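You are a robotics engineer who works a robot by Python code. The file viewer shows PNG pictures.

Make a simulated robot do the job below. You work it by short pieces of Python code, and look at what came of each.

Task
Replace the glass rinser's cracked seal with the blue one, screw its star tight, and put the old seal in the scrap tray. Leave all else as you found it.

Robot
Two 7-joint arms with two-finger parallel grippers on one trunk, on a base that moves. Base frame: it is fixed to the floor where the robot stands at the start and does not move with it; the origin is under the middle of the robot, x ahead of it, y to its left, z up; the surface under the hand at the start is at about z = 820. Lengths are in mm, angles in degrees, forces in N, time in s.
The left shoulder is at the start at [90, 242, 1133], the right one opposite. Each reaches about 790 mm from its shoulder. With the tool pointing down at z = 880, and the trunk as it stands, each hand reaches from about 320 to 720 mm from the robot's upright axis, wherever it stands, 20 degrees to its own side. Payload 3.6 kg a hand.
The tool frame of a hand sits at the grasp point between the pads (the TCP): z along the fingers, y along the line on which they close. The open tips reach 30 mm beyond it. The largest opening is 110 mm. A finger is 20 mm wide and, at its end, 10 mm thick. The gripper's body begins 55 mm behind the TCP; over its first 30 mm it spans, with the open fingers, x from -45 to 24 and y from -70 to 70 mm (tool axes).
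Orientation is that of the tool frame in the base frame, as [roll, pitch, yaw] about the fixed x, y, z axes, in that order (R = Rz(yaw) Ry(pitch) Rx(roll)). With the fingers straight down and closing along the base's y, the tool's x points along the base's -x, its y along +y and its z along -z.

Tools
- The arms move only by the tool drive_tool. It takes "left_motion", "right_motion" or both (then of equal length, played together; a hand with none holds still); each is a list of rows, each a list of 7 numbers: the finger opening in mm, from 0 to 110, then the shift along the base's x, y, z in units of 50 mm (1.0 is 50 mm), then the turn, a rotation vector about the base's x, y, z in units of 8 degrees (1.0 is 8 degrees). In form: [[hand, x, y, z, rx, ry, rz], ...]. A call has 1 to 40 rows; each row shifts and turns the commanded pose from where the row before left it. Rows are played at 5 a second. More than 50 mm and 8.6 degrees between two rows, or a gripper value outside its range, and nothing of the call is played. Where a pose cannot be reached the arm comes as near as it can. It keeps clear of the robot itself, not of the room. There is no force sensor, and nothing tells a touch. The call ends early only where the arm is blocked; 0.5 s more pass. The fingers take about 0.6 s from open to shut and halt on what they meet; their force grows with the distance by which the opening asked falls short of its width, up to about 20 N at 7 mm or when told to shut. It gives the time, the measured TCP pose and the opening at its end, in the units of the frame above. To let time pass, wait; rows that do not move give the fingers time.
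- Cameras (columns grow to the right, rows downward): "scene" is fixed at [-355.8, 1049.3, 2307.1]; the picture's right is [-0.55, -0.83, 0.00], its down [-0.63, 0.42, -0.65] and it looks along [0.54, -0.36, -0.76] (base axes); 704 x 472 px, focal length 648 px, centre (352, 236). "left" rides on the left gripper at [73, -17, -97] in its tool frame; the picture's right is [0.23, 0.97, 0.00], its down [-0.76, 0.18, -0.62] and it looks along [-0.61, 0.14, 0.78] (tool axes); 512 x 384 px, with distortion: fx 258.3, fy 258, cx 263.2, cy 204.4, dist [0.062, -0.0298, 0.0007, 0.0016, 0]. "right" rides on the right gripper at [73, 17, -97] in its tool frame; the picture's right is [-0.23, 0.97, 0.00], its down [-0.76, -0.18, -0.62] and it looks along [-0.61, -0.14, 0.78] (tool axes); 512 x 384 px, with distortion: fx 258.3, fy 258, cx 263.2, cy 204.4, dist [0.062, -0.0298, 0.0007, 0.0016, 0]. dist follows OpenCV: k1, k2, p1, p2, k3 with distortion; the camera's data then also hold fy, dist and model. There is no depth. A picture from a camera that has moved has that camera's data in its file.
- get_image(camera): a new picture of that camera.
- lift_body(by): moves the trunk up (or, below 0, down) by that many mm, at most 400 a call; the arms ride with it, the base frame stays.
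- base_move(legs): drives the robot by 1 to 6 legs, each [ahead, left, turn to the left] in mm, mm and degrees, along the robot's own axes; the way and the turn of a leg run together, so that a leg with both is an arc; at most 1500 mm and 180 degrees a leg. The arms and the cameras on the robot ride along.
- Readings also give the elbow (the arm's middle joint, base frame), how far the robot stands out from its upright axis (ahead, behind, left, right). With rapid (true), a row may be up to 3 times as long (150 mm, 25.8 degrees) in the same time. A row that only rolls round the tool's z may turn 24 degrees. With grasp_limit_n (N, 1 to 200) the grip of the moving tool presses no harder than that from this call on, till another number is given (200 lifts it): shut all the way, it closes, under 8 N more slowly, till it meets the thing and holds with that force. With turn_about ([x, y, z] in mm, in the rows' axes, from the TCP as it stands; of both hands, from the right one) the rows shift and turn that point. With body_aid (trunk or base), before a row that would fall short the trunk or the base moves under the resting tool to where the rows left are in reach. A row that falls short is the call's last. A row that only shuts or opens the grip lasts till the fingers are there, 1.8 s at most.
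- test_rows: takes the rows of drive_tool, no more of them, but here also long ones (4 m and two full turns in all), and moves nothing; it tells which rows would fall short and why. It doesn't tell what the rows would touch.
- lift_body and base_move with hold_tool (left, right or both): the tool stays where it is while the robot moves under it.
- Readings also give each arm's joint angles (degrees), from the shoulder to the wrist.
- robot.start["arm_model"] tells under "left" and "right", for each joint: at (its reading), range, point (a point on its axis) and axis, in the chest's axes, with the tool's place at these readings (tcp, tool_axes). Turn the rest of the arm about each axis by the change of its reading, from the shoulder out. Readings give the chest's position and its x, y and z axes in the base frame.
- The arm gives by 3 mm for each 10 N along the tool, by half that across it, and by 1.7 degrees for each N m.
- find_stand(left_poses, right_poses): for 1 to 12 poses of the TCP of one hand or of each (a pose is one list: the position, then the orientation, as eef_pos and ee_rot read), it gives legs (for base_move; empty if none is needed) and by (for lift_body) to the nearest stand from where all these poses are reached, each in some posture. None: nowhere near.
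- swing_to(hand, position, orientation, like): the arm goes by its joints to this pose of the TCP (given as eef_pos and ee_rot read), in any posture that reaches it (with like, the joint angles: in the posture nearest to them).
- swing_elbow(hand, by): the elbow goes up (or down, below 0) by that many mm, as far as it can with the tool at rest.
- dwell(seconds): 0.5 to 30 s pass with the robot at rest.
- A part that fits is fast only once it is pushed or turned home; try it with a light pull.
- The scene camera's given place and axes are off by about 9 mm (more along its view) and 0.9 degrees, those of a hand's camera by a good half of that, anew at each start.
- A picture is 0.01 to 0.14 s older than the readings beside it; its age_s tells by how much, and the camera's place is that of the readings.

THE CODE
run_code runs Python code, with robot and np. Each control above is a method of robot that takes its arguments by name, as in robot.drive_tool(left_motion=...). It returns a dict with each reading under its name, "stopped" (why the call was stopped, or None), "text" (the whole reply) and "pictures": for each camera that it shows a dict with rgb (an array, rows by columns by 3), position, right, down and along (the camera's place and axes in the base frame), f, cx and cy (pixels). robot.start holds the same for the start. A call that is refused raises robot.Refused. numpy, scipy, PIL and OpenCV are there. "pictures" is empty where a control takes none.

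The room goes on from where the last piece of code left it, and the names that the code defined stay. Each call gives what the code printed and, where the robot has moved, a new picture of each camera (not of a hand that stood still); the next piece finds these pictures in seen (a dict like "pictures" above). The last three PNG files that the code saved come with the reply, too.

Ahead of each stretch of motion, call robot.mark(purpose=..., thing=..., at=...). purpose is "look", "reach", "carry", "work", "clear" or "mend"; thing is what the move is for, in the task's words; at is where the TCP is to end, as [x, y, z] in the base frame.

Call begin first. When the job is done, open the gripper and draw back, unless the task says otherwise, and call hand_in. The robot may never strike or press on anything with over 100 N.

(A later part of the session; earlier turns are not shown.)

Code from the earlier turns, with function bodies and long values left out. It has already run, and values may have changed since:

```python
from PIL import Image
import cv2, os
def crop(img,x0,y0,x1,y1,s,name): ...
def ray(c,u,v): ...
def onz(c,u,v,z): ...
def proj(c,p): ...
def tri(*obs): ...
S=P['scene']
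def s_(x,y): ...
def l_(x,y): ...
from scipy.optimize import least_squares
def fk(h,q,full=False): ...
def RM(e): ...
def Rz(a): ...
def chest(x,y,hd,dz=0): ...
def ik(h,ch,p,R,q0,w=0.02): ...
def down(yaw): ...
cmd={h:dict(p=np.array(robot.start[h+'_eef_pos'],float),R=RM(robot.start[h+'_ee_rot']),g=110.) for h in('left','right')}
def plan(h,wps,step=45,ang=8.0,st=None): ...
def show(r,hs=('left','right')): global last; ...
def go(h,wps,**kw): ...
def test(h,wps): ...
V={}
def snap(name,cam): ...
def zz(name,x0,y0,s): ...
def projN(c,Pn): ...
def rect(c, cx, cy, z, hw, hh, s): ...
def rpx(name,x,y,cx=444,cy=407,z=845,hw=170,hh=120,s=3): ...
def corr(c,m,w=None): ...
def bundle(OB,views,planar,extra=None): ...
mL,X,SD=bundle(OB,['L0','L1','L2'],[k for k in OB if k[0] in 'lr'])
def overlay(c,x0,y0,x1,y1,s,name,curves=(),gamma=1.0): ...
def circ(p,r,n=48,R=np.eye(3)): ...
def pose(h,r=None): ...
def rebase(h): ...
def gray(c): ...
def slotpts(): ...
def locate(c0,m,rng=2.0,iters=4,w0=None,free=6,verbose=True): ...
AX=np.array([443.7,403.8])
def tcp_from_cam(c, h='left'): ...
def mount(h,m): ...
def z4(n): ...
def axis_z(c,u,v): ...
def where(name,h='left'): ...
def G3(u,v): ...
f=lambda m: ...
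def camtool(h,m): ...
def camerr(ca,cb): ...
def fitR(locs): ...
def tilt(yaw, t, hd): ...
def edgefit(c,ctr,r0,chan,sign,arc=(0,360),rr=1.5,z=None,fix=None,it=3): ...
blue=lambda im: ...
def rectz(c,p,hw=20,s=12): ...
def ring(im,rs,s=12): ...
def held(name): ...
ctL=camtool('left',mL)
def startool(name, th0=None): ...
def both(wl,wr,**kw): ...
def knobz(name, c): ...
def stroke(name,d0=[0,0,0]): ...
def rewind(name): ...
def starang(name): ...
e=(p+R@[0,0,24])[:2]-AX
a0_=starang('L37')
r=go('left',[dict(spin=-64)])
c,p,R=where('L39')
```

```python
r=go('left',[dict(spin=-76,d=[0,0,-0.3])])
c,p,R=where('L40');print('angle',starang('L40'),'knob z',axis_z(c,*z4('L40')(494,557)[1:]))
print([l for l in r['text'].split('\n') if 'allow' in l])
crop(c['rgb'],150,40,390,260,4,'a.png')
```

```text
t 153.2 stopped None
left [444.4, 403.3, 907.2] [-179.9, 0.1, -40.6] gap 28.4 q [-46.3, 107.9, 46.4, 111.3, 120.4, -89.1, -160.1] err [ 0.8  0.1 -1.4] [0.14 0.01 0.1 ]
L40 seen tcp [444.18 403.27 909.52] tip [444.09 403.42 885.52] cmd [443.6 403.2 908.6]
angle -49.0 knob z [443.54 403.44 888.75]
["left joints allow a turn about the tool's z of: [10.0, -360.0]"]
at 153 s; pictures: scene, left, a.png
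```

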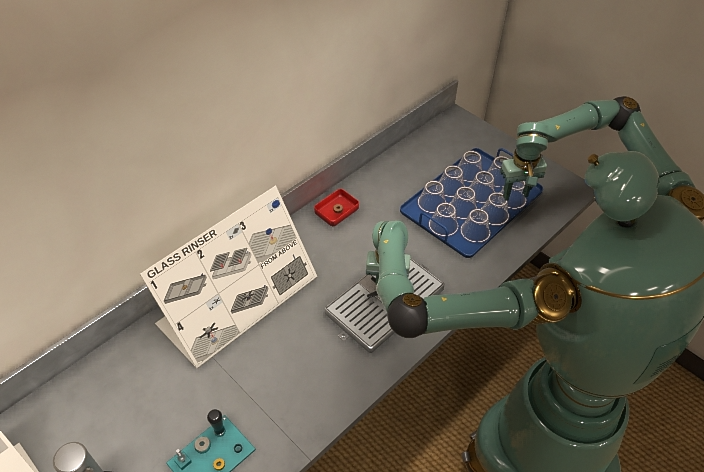

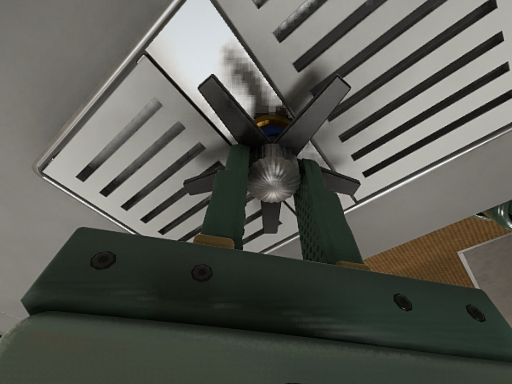

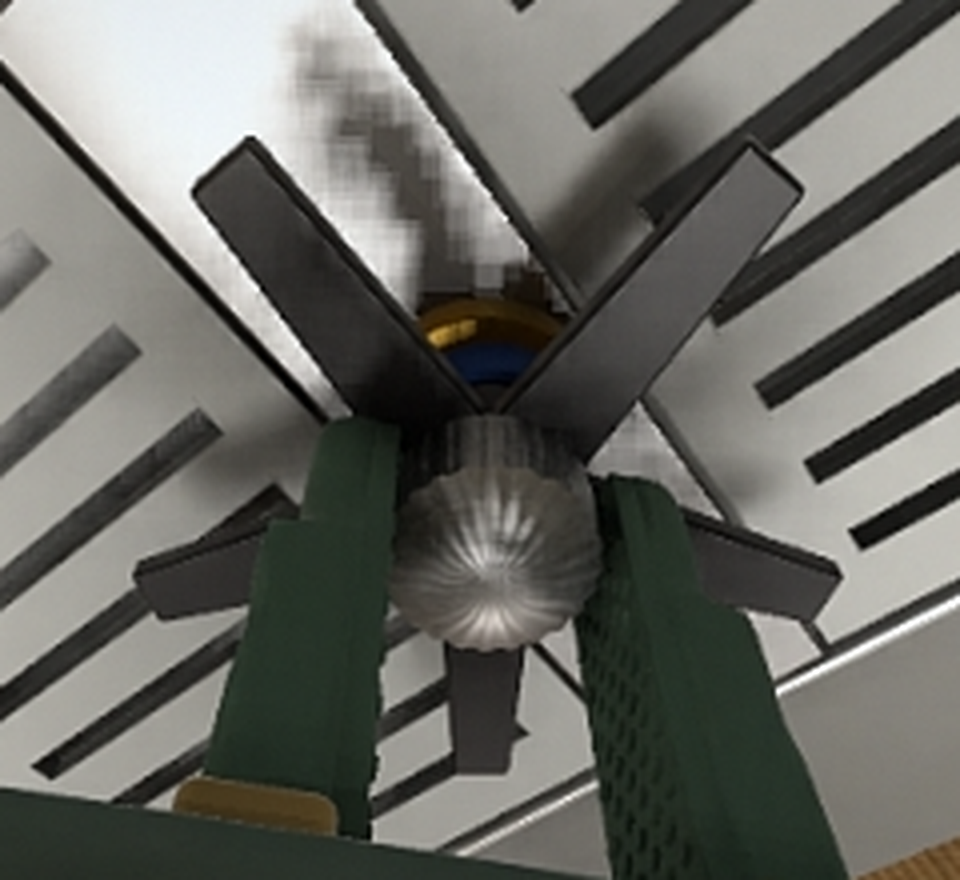

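```python
r=go('left',[dict(g=44,gnow=True),dict(d=[0,0,8]),dict(spin=348,ang=23.5),dict(d=[0.1,0.3,-6.5],n=2)])
c,p,R=where('L41');e=(p+R@[0,0,24])[:2]-AX;print('tip err',e,'angle',starang('L41'),'expected',(-49-12+36)%72-36)
crop(c['rgb'],150,40,390,260,4,'a.png')
```

```text
t 157.6 stopped None
left [444.5, 403.6, 910.4] [179.9, 0.3, -52.7] gap 44.4 q [-23.5, 138.1, 0.9, 110.7, 136.6, -49.2, 161.3] err [0.8 0.1 0.3] [0.18 0.26 0.  ]
L41 seen tcp [444.91 403.73 911.69] tip [444.73 403.89 887.69] cmd [443.7 403.5 910.1]
tip err [1.03 0.09] angle 0.5 expected 11
at 158 s; pictures: scene, left, a.png
```

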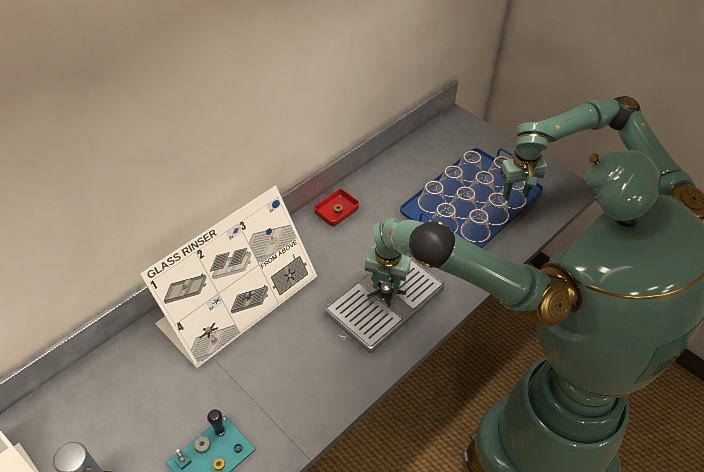

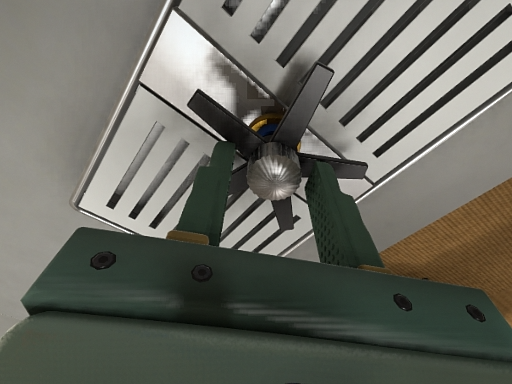

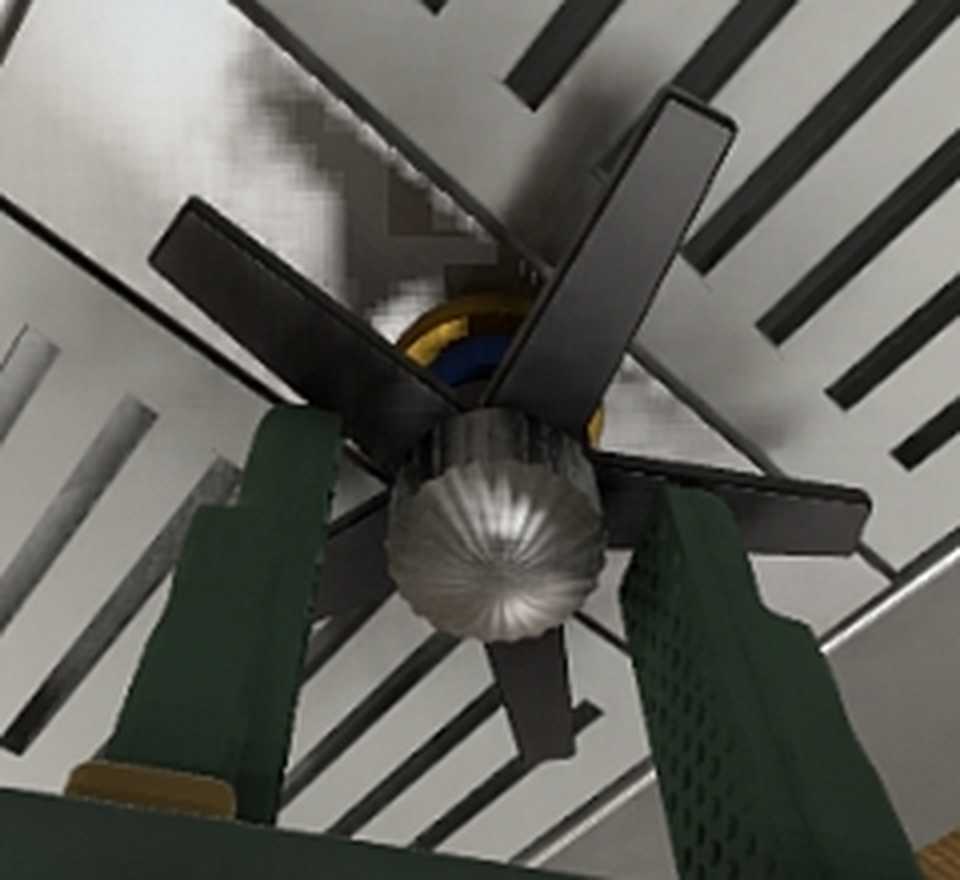

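```python
def tipang(name,pts):
    c=dict(ctL);return [round(float(np.degrees(np.arctan2(*onz(c,*z4(name)(*q)[1:],35)[1::-1]))),1) for q in pts]
print(tipang('L41',[(702,112)]),tipang('L40',[(774,167)]))
r=go('left',[dict(d=[-0.6,0,-0.8],g=0,gnow=True),dict(),dict(spin=-8,d=[0,0,-0.5]),dict(spin=-140,ang=14),dict(spin=-80)])
c,p,R=where('L42');print('angle',starang('L42'))
crop(c['rgb'],150,40,390,260,4,'a.png')
```

```text
[11.6] [23.0]
t 162.5 stopped None
left [443.4, 402.5, 909.4] [180.0, 0.3, 79.1] gap 29.1 q [-42.5, 110.3, 39.2, 110.5, 120.3, -83.8, -43.1] err [ 0.3 -1.   0.6] [-0.29  0.06 -0.2 ]
L42 seen tcp [443.69 404.07 910.47] tip [443.71 403.87 886.47] cmd [443.1 403.5 908.8]
angle 10.5
at 162 s; pictures: scene, left, a.png
```

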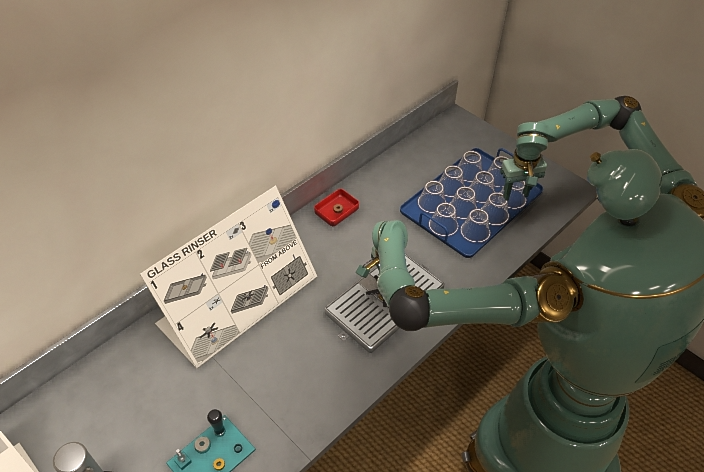

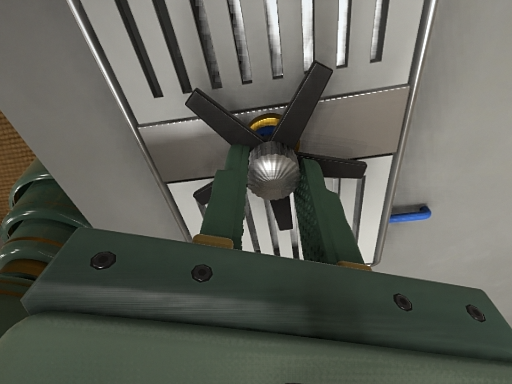

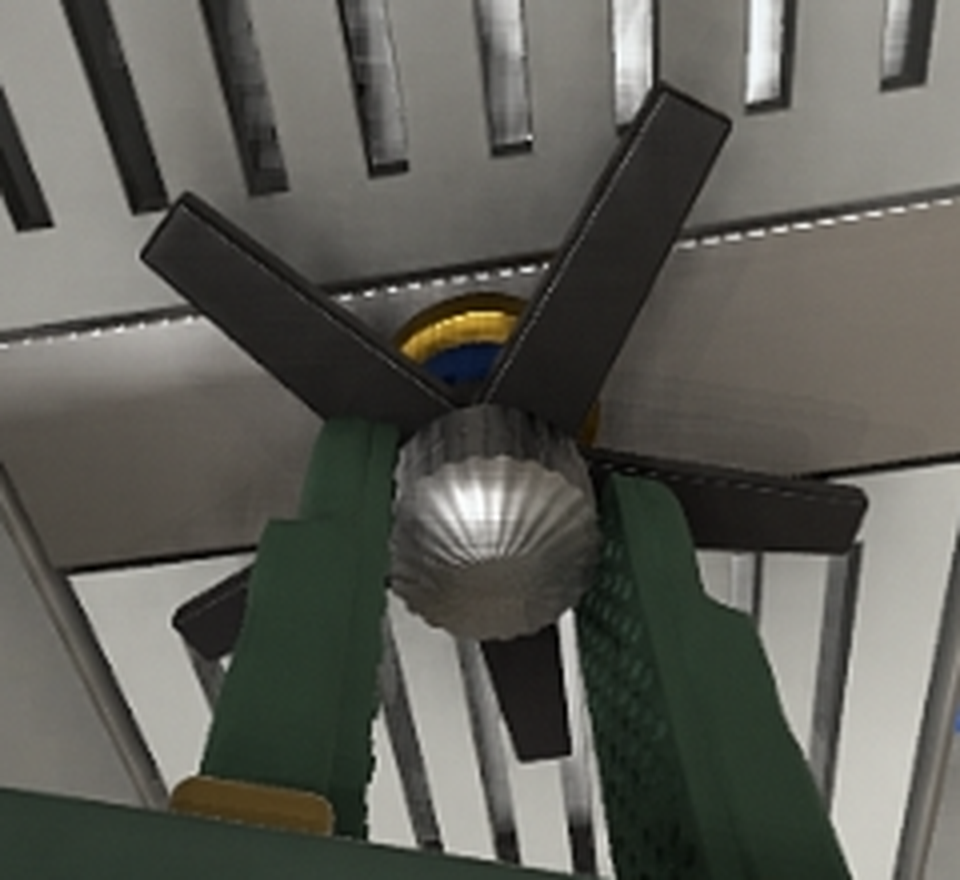

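```python
r=go('left',[dict(spin=-56,d=[0,0,-0.2])])
c,p,R=where('L43');a=starang('L43');print('angle',a)
crop(c['rgb'],150,40,390,260,4,'a.png')
if abs(a-10.5)<2:
    r=go('left',[dict(spin=-64,d=[0,0,-0.2])])
    c,p,R=where('L44');a=starang('L44');print('angle',a,'knob z',axis_z(c,*z4('L44')(494,547)[1:]))
    crop(c['rgb'],150,40,390,260,4,'b.png')
```

```text
t 164.2 stopped None
left [444.8, 403.9, 909.2] [179.9, 0.2, 24.2] gap 29.1 q [-45.7, 108.3, 45.0, 110.8, 120.6, -88.0, -96.3] err [1.7 0.4 0.6] [-0.17  0.14  0.9 ]
L43 seen tcp [444.97 404.38 909.98] tip [444.73 404.24 885.98] cmd [443.1 403.5 908.6]
angle 6.25
at 164 s; pictures: scene, left, a.png
```

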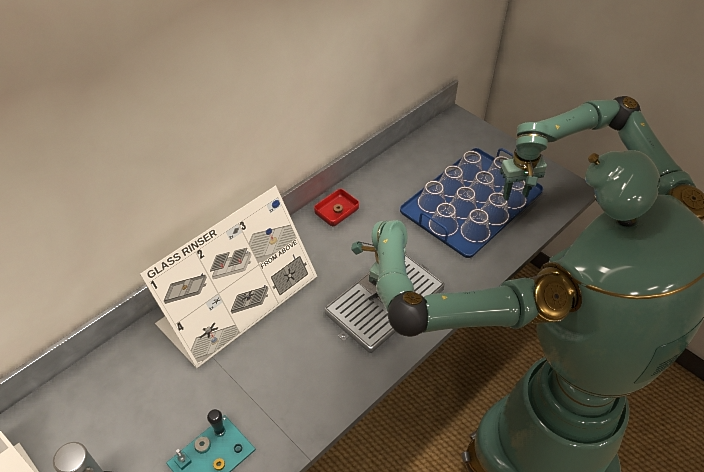

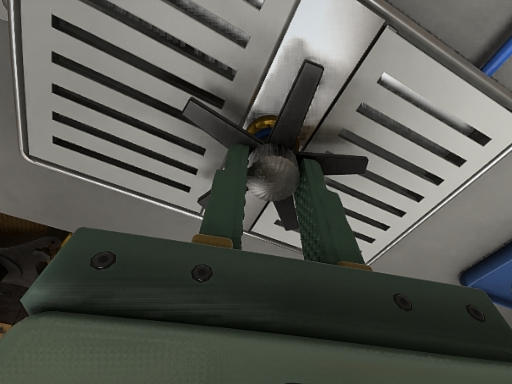

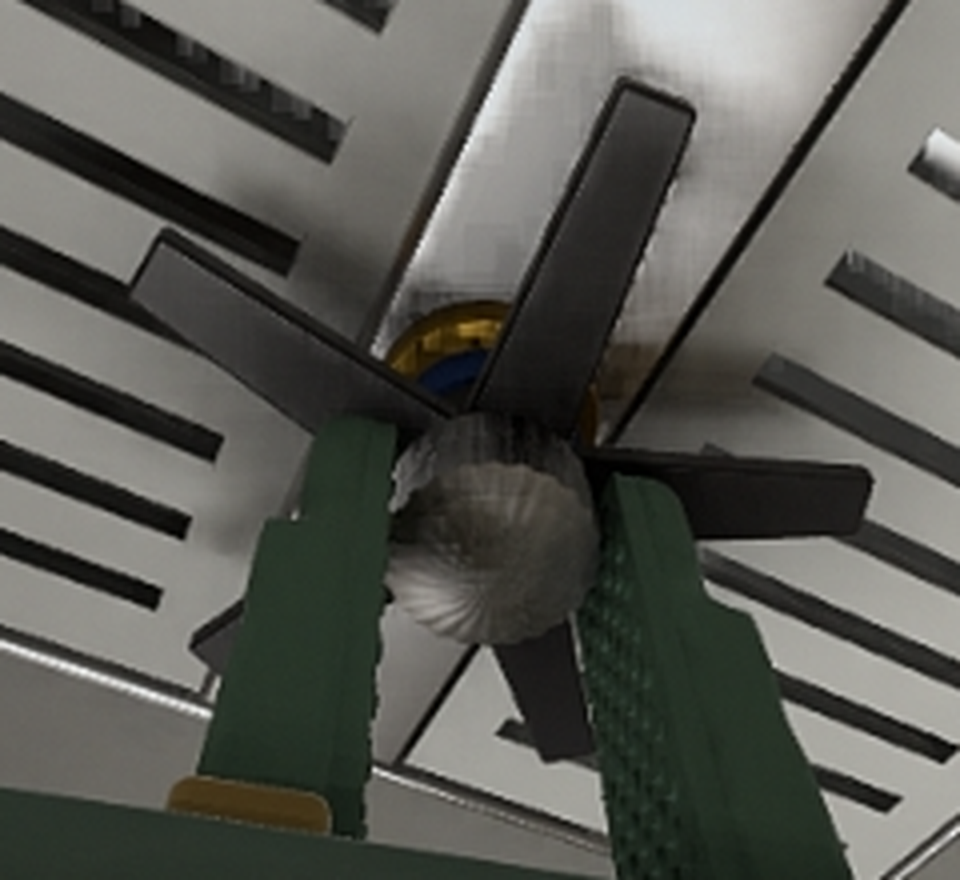

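```python
def worldang(name,pts):
    c,w=locate(V[name],mL,verbose=False)
    return [round(float(np.degrees(np.arctan2(*(onz(c,*z4(name)(*q)[1:],875)[:2]-AX)[::-1]))),1) for q in pts]
print('L42',worldang('L42',[(694,106),(165,232)]),'L43',worldang('L43',[(656,100),(148,268)]))
r=go('left',[dict(spin=-24,ang=6)])
c,p,R=where('L44');a=starang('L44');print('angle',a)
crop(c['rgb'],150,40,390,260,4,'a.png')
```

```text
L42 [68.9, 139.7] L43 [18.6, 88.8]
t 165.3 stopped None
left [445.0, 403.6, 909.5] [179.8, -0.1, 0.0] gap 29.1 q [-46.8, 107.9, 46.5, 110.8, 120.4, -88.5, -120.2] err [1.9 0.1 0.9] [-0.2 -0.1  0.7]
L44 seen tcp [445.22 403.87 910.23] tip [445.08 403.81 886.23] cmd [443.1 403.5 908.6]
angle 52.25
at 165 s; pictures: scene, left, a.png
```

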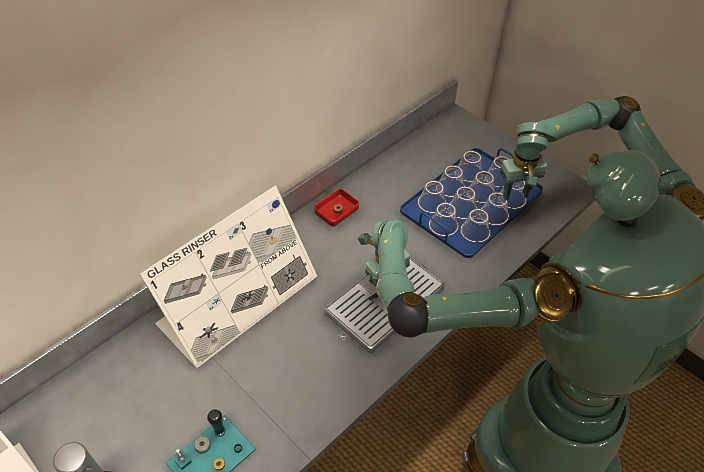

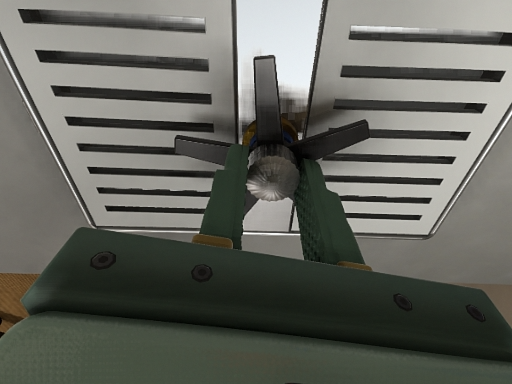

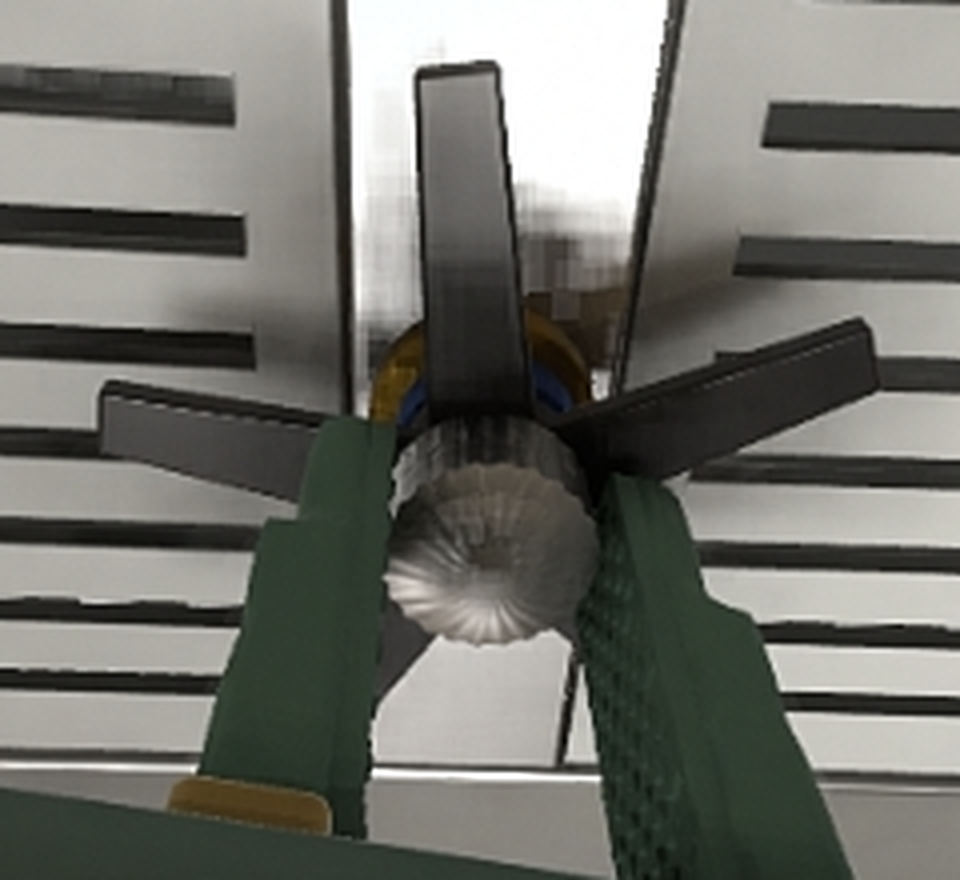

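```python
print('L43',worldang('L43',[(656,100),(148,268)]),'L44',worldang('L44',[(457,74),(103,424)]))
print('knob z',axis_z(c,*z4('L44')(492,555)[1:]))
for k,pts in {'L4':[(108,497),(853,260),(340,88)],'L40':[(222,170),(774,167),(483,771)],'L44':[(104,424),(871,360),(457,76)]}.items():
    cc,w=locate(V[k],mL,verbose=False)
    def f(x):
        return [np.linalg.norm(onz(cc,*z4(k)(*q)[1:],x[0])[:2]-AX)-55 for q in pts]
    s=least_squares(f,[875.]);print(k,s.x,s.fun)
```

```text
L43 [18.6, 88.8] L44 [17.8, 89.2]
knob z [443.8  403.48 887.72]
L4 [874.58] [0.12 0.31 0.51]
L40 [874.89] [0.16 0.3  0.02]
L44 [873.36] [-0.03  0.06  0.03]
at 165 s; pictures: none, as the robot has not moved
```

```python
robot.mark(purpose='clear',thing="the rinser's star",at=[420,410,1060])
r=go('left',[dict(g=50,gnow=True),dict(d=[0,0,3]),dict(d=[0,0,37]),dict(d=[-23,6,110],g=80,gnow=True)])
snap('L45','left');c,w=locate(V['L45'],mL)
tp=np.array([[*(AX+55*np.array([np.cos(np.radians(a)),np.sin(np.radians(a))])),874] for a in 17.5+72*np.arange(5)])
overlay(c,190,30,350,170,6,'a.png',[(tp,(255,0,0)),(circ([*AX,888],14.5),(0,255,0))],gamma=.8)
S2=robot.get_image(camera='scene')['pictures']['scene']
Image.fromarray(np.hstack([cv2.resize(x['rgb'][130:380,290:560],None,fx=2.6,fy=2.6,interpolation=cv2.INTER_CUBIC) for x in (S,S2)])).save('b.png')
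Image.fromarray(np.clip(abs(S2['rgb'].astype(int)-S['rgb'])*3,0,255).astype(np.uint8)).save('c.png')
```

```text
t 167.2 stopped None
left [420.1, 410.2, 1059.3] [179.9, -0.1, -0.6] gap 80.1 q [-24.3, 105.9, 49.2, 111.2, 147.0, -119.2, -108.0] err [0.  0.7 0.7] [-0.1 -0.1  0.1]
n 273 med 0.09 w [1.76, -0.6, 0.5, 0.1, 0.53, 0.15]
at 167 s; pictures: scene, left, a.png, b.png, c.png
```

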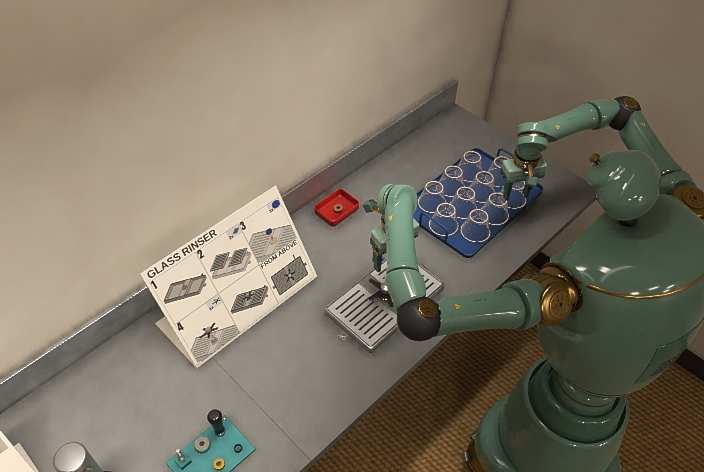

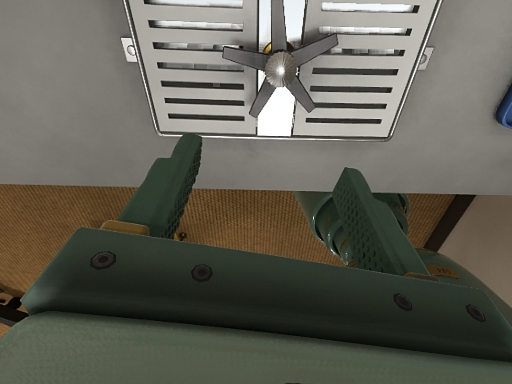

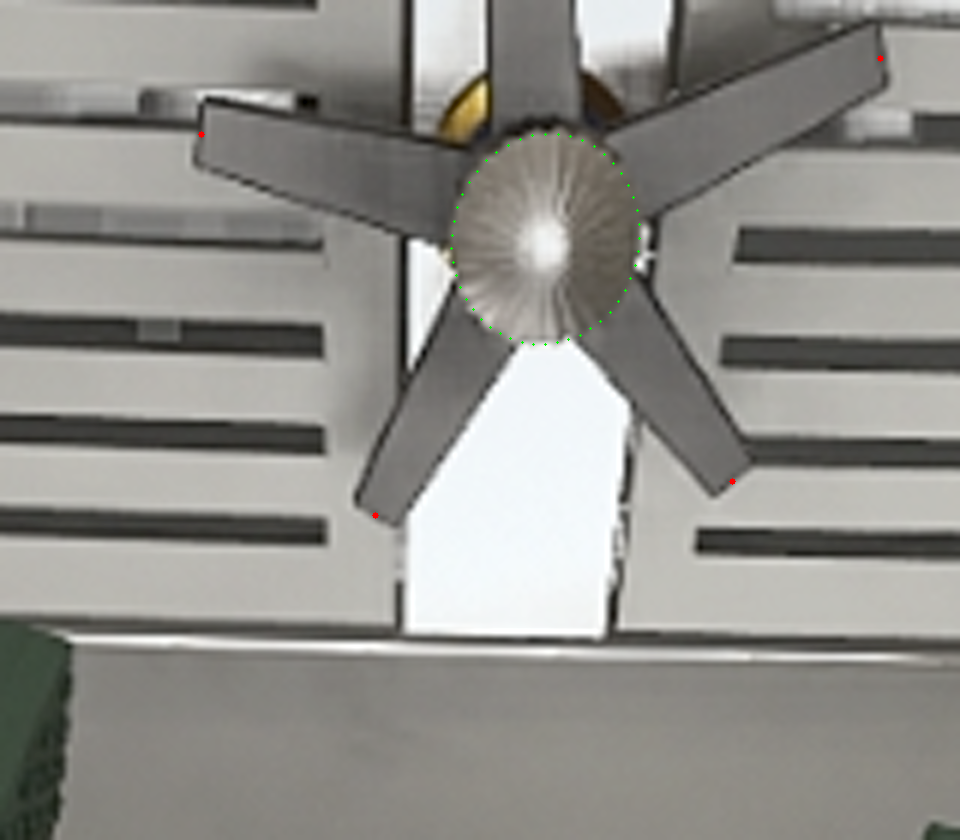

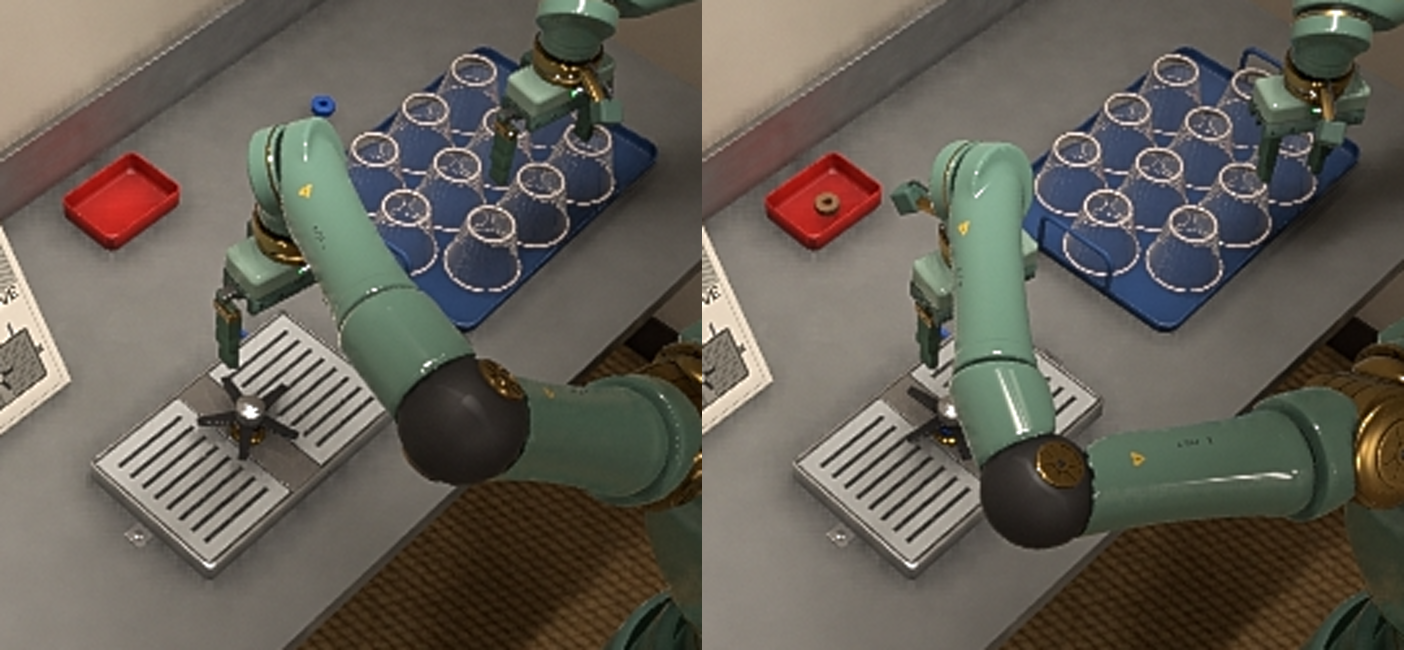

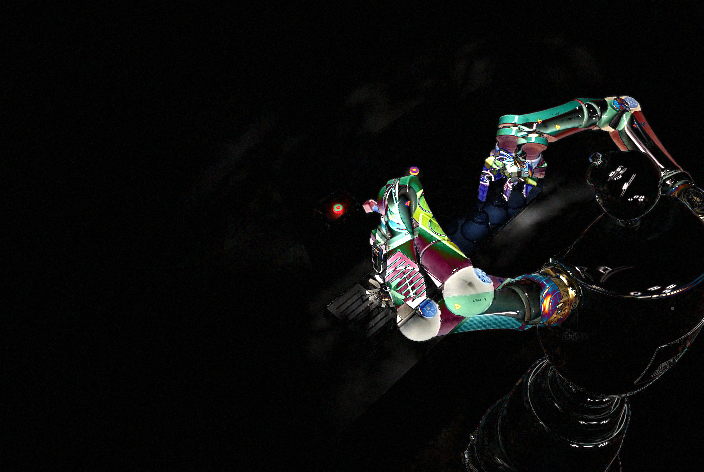

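Request:
hand_in()

```text
Handed in.
```

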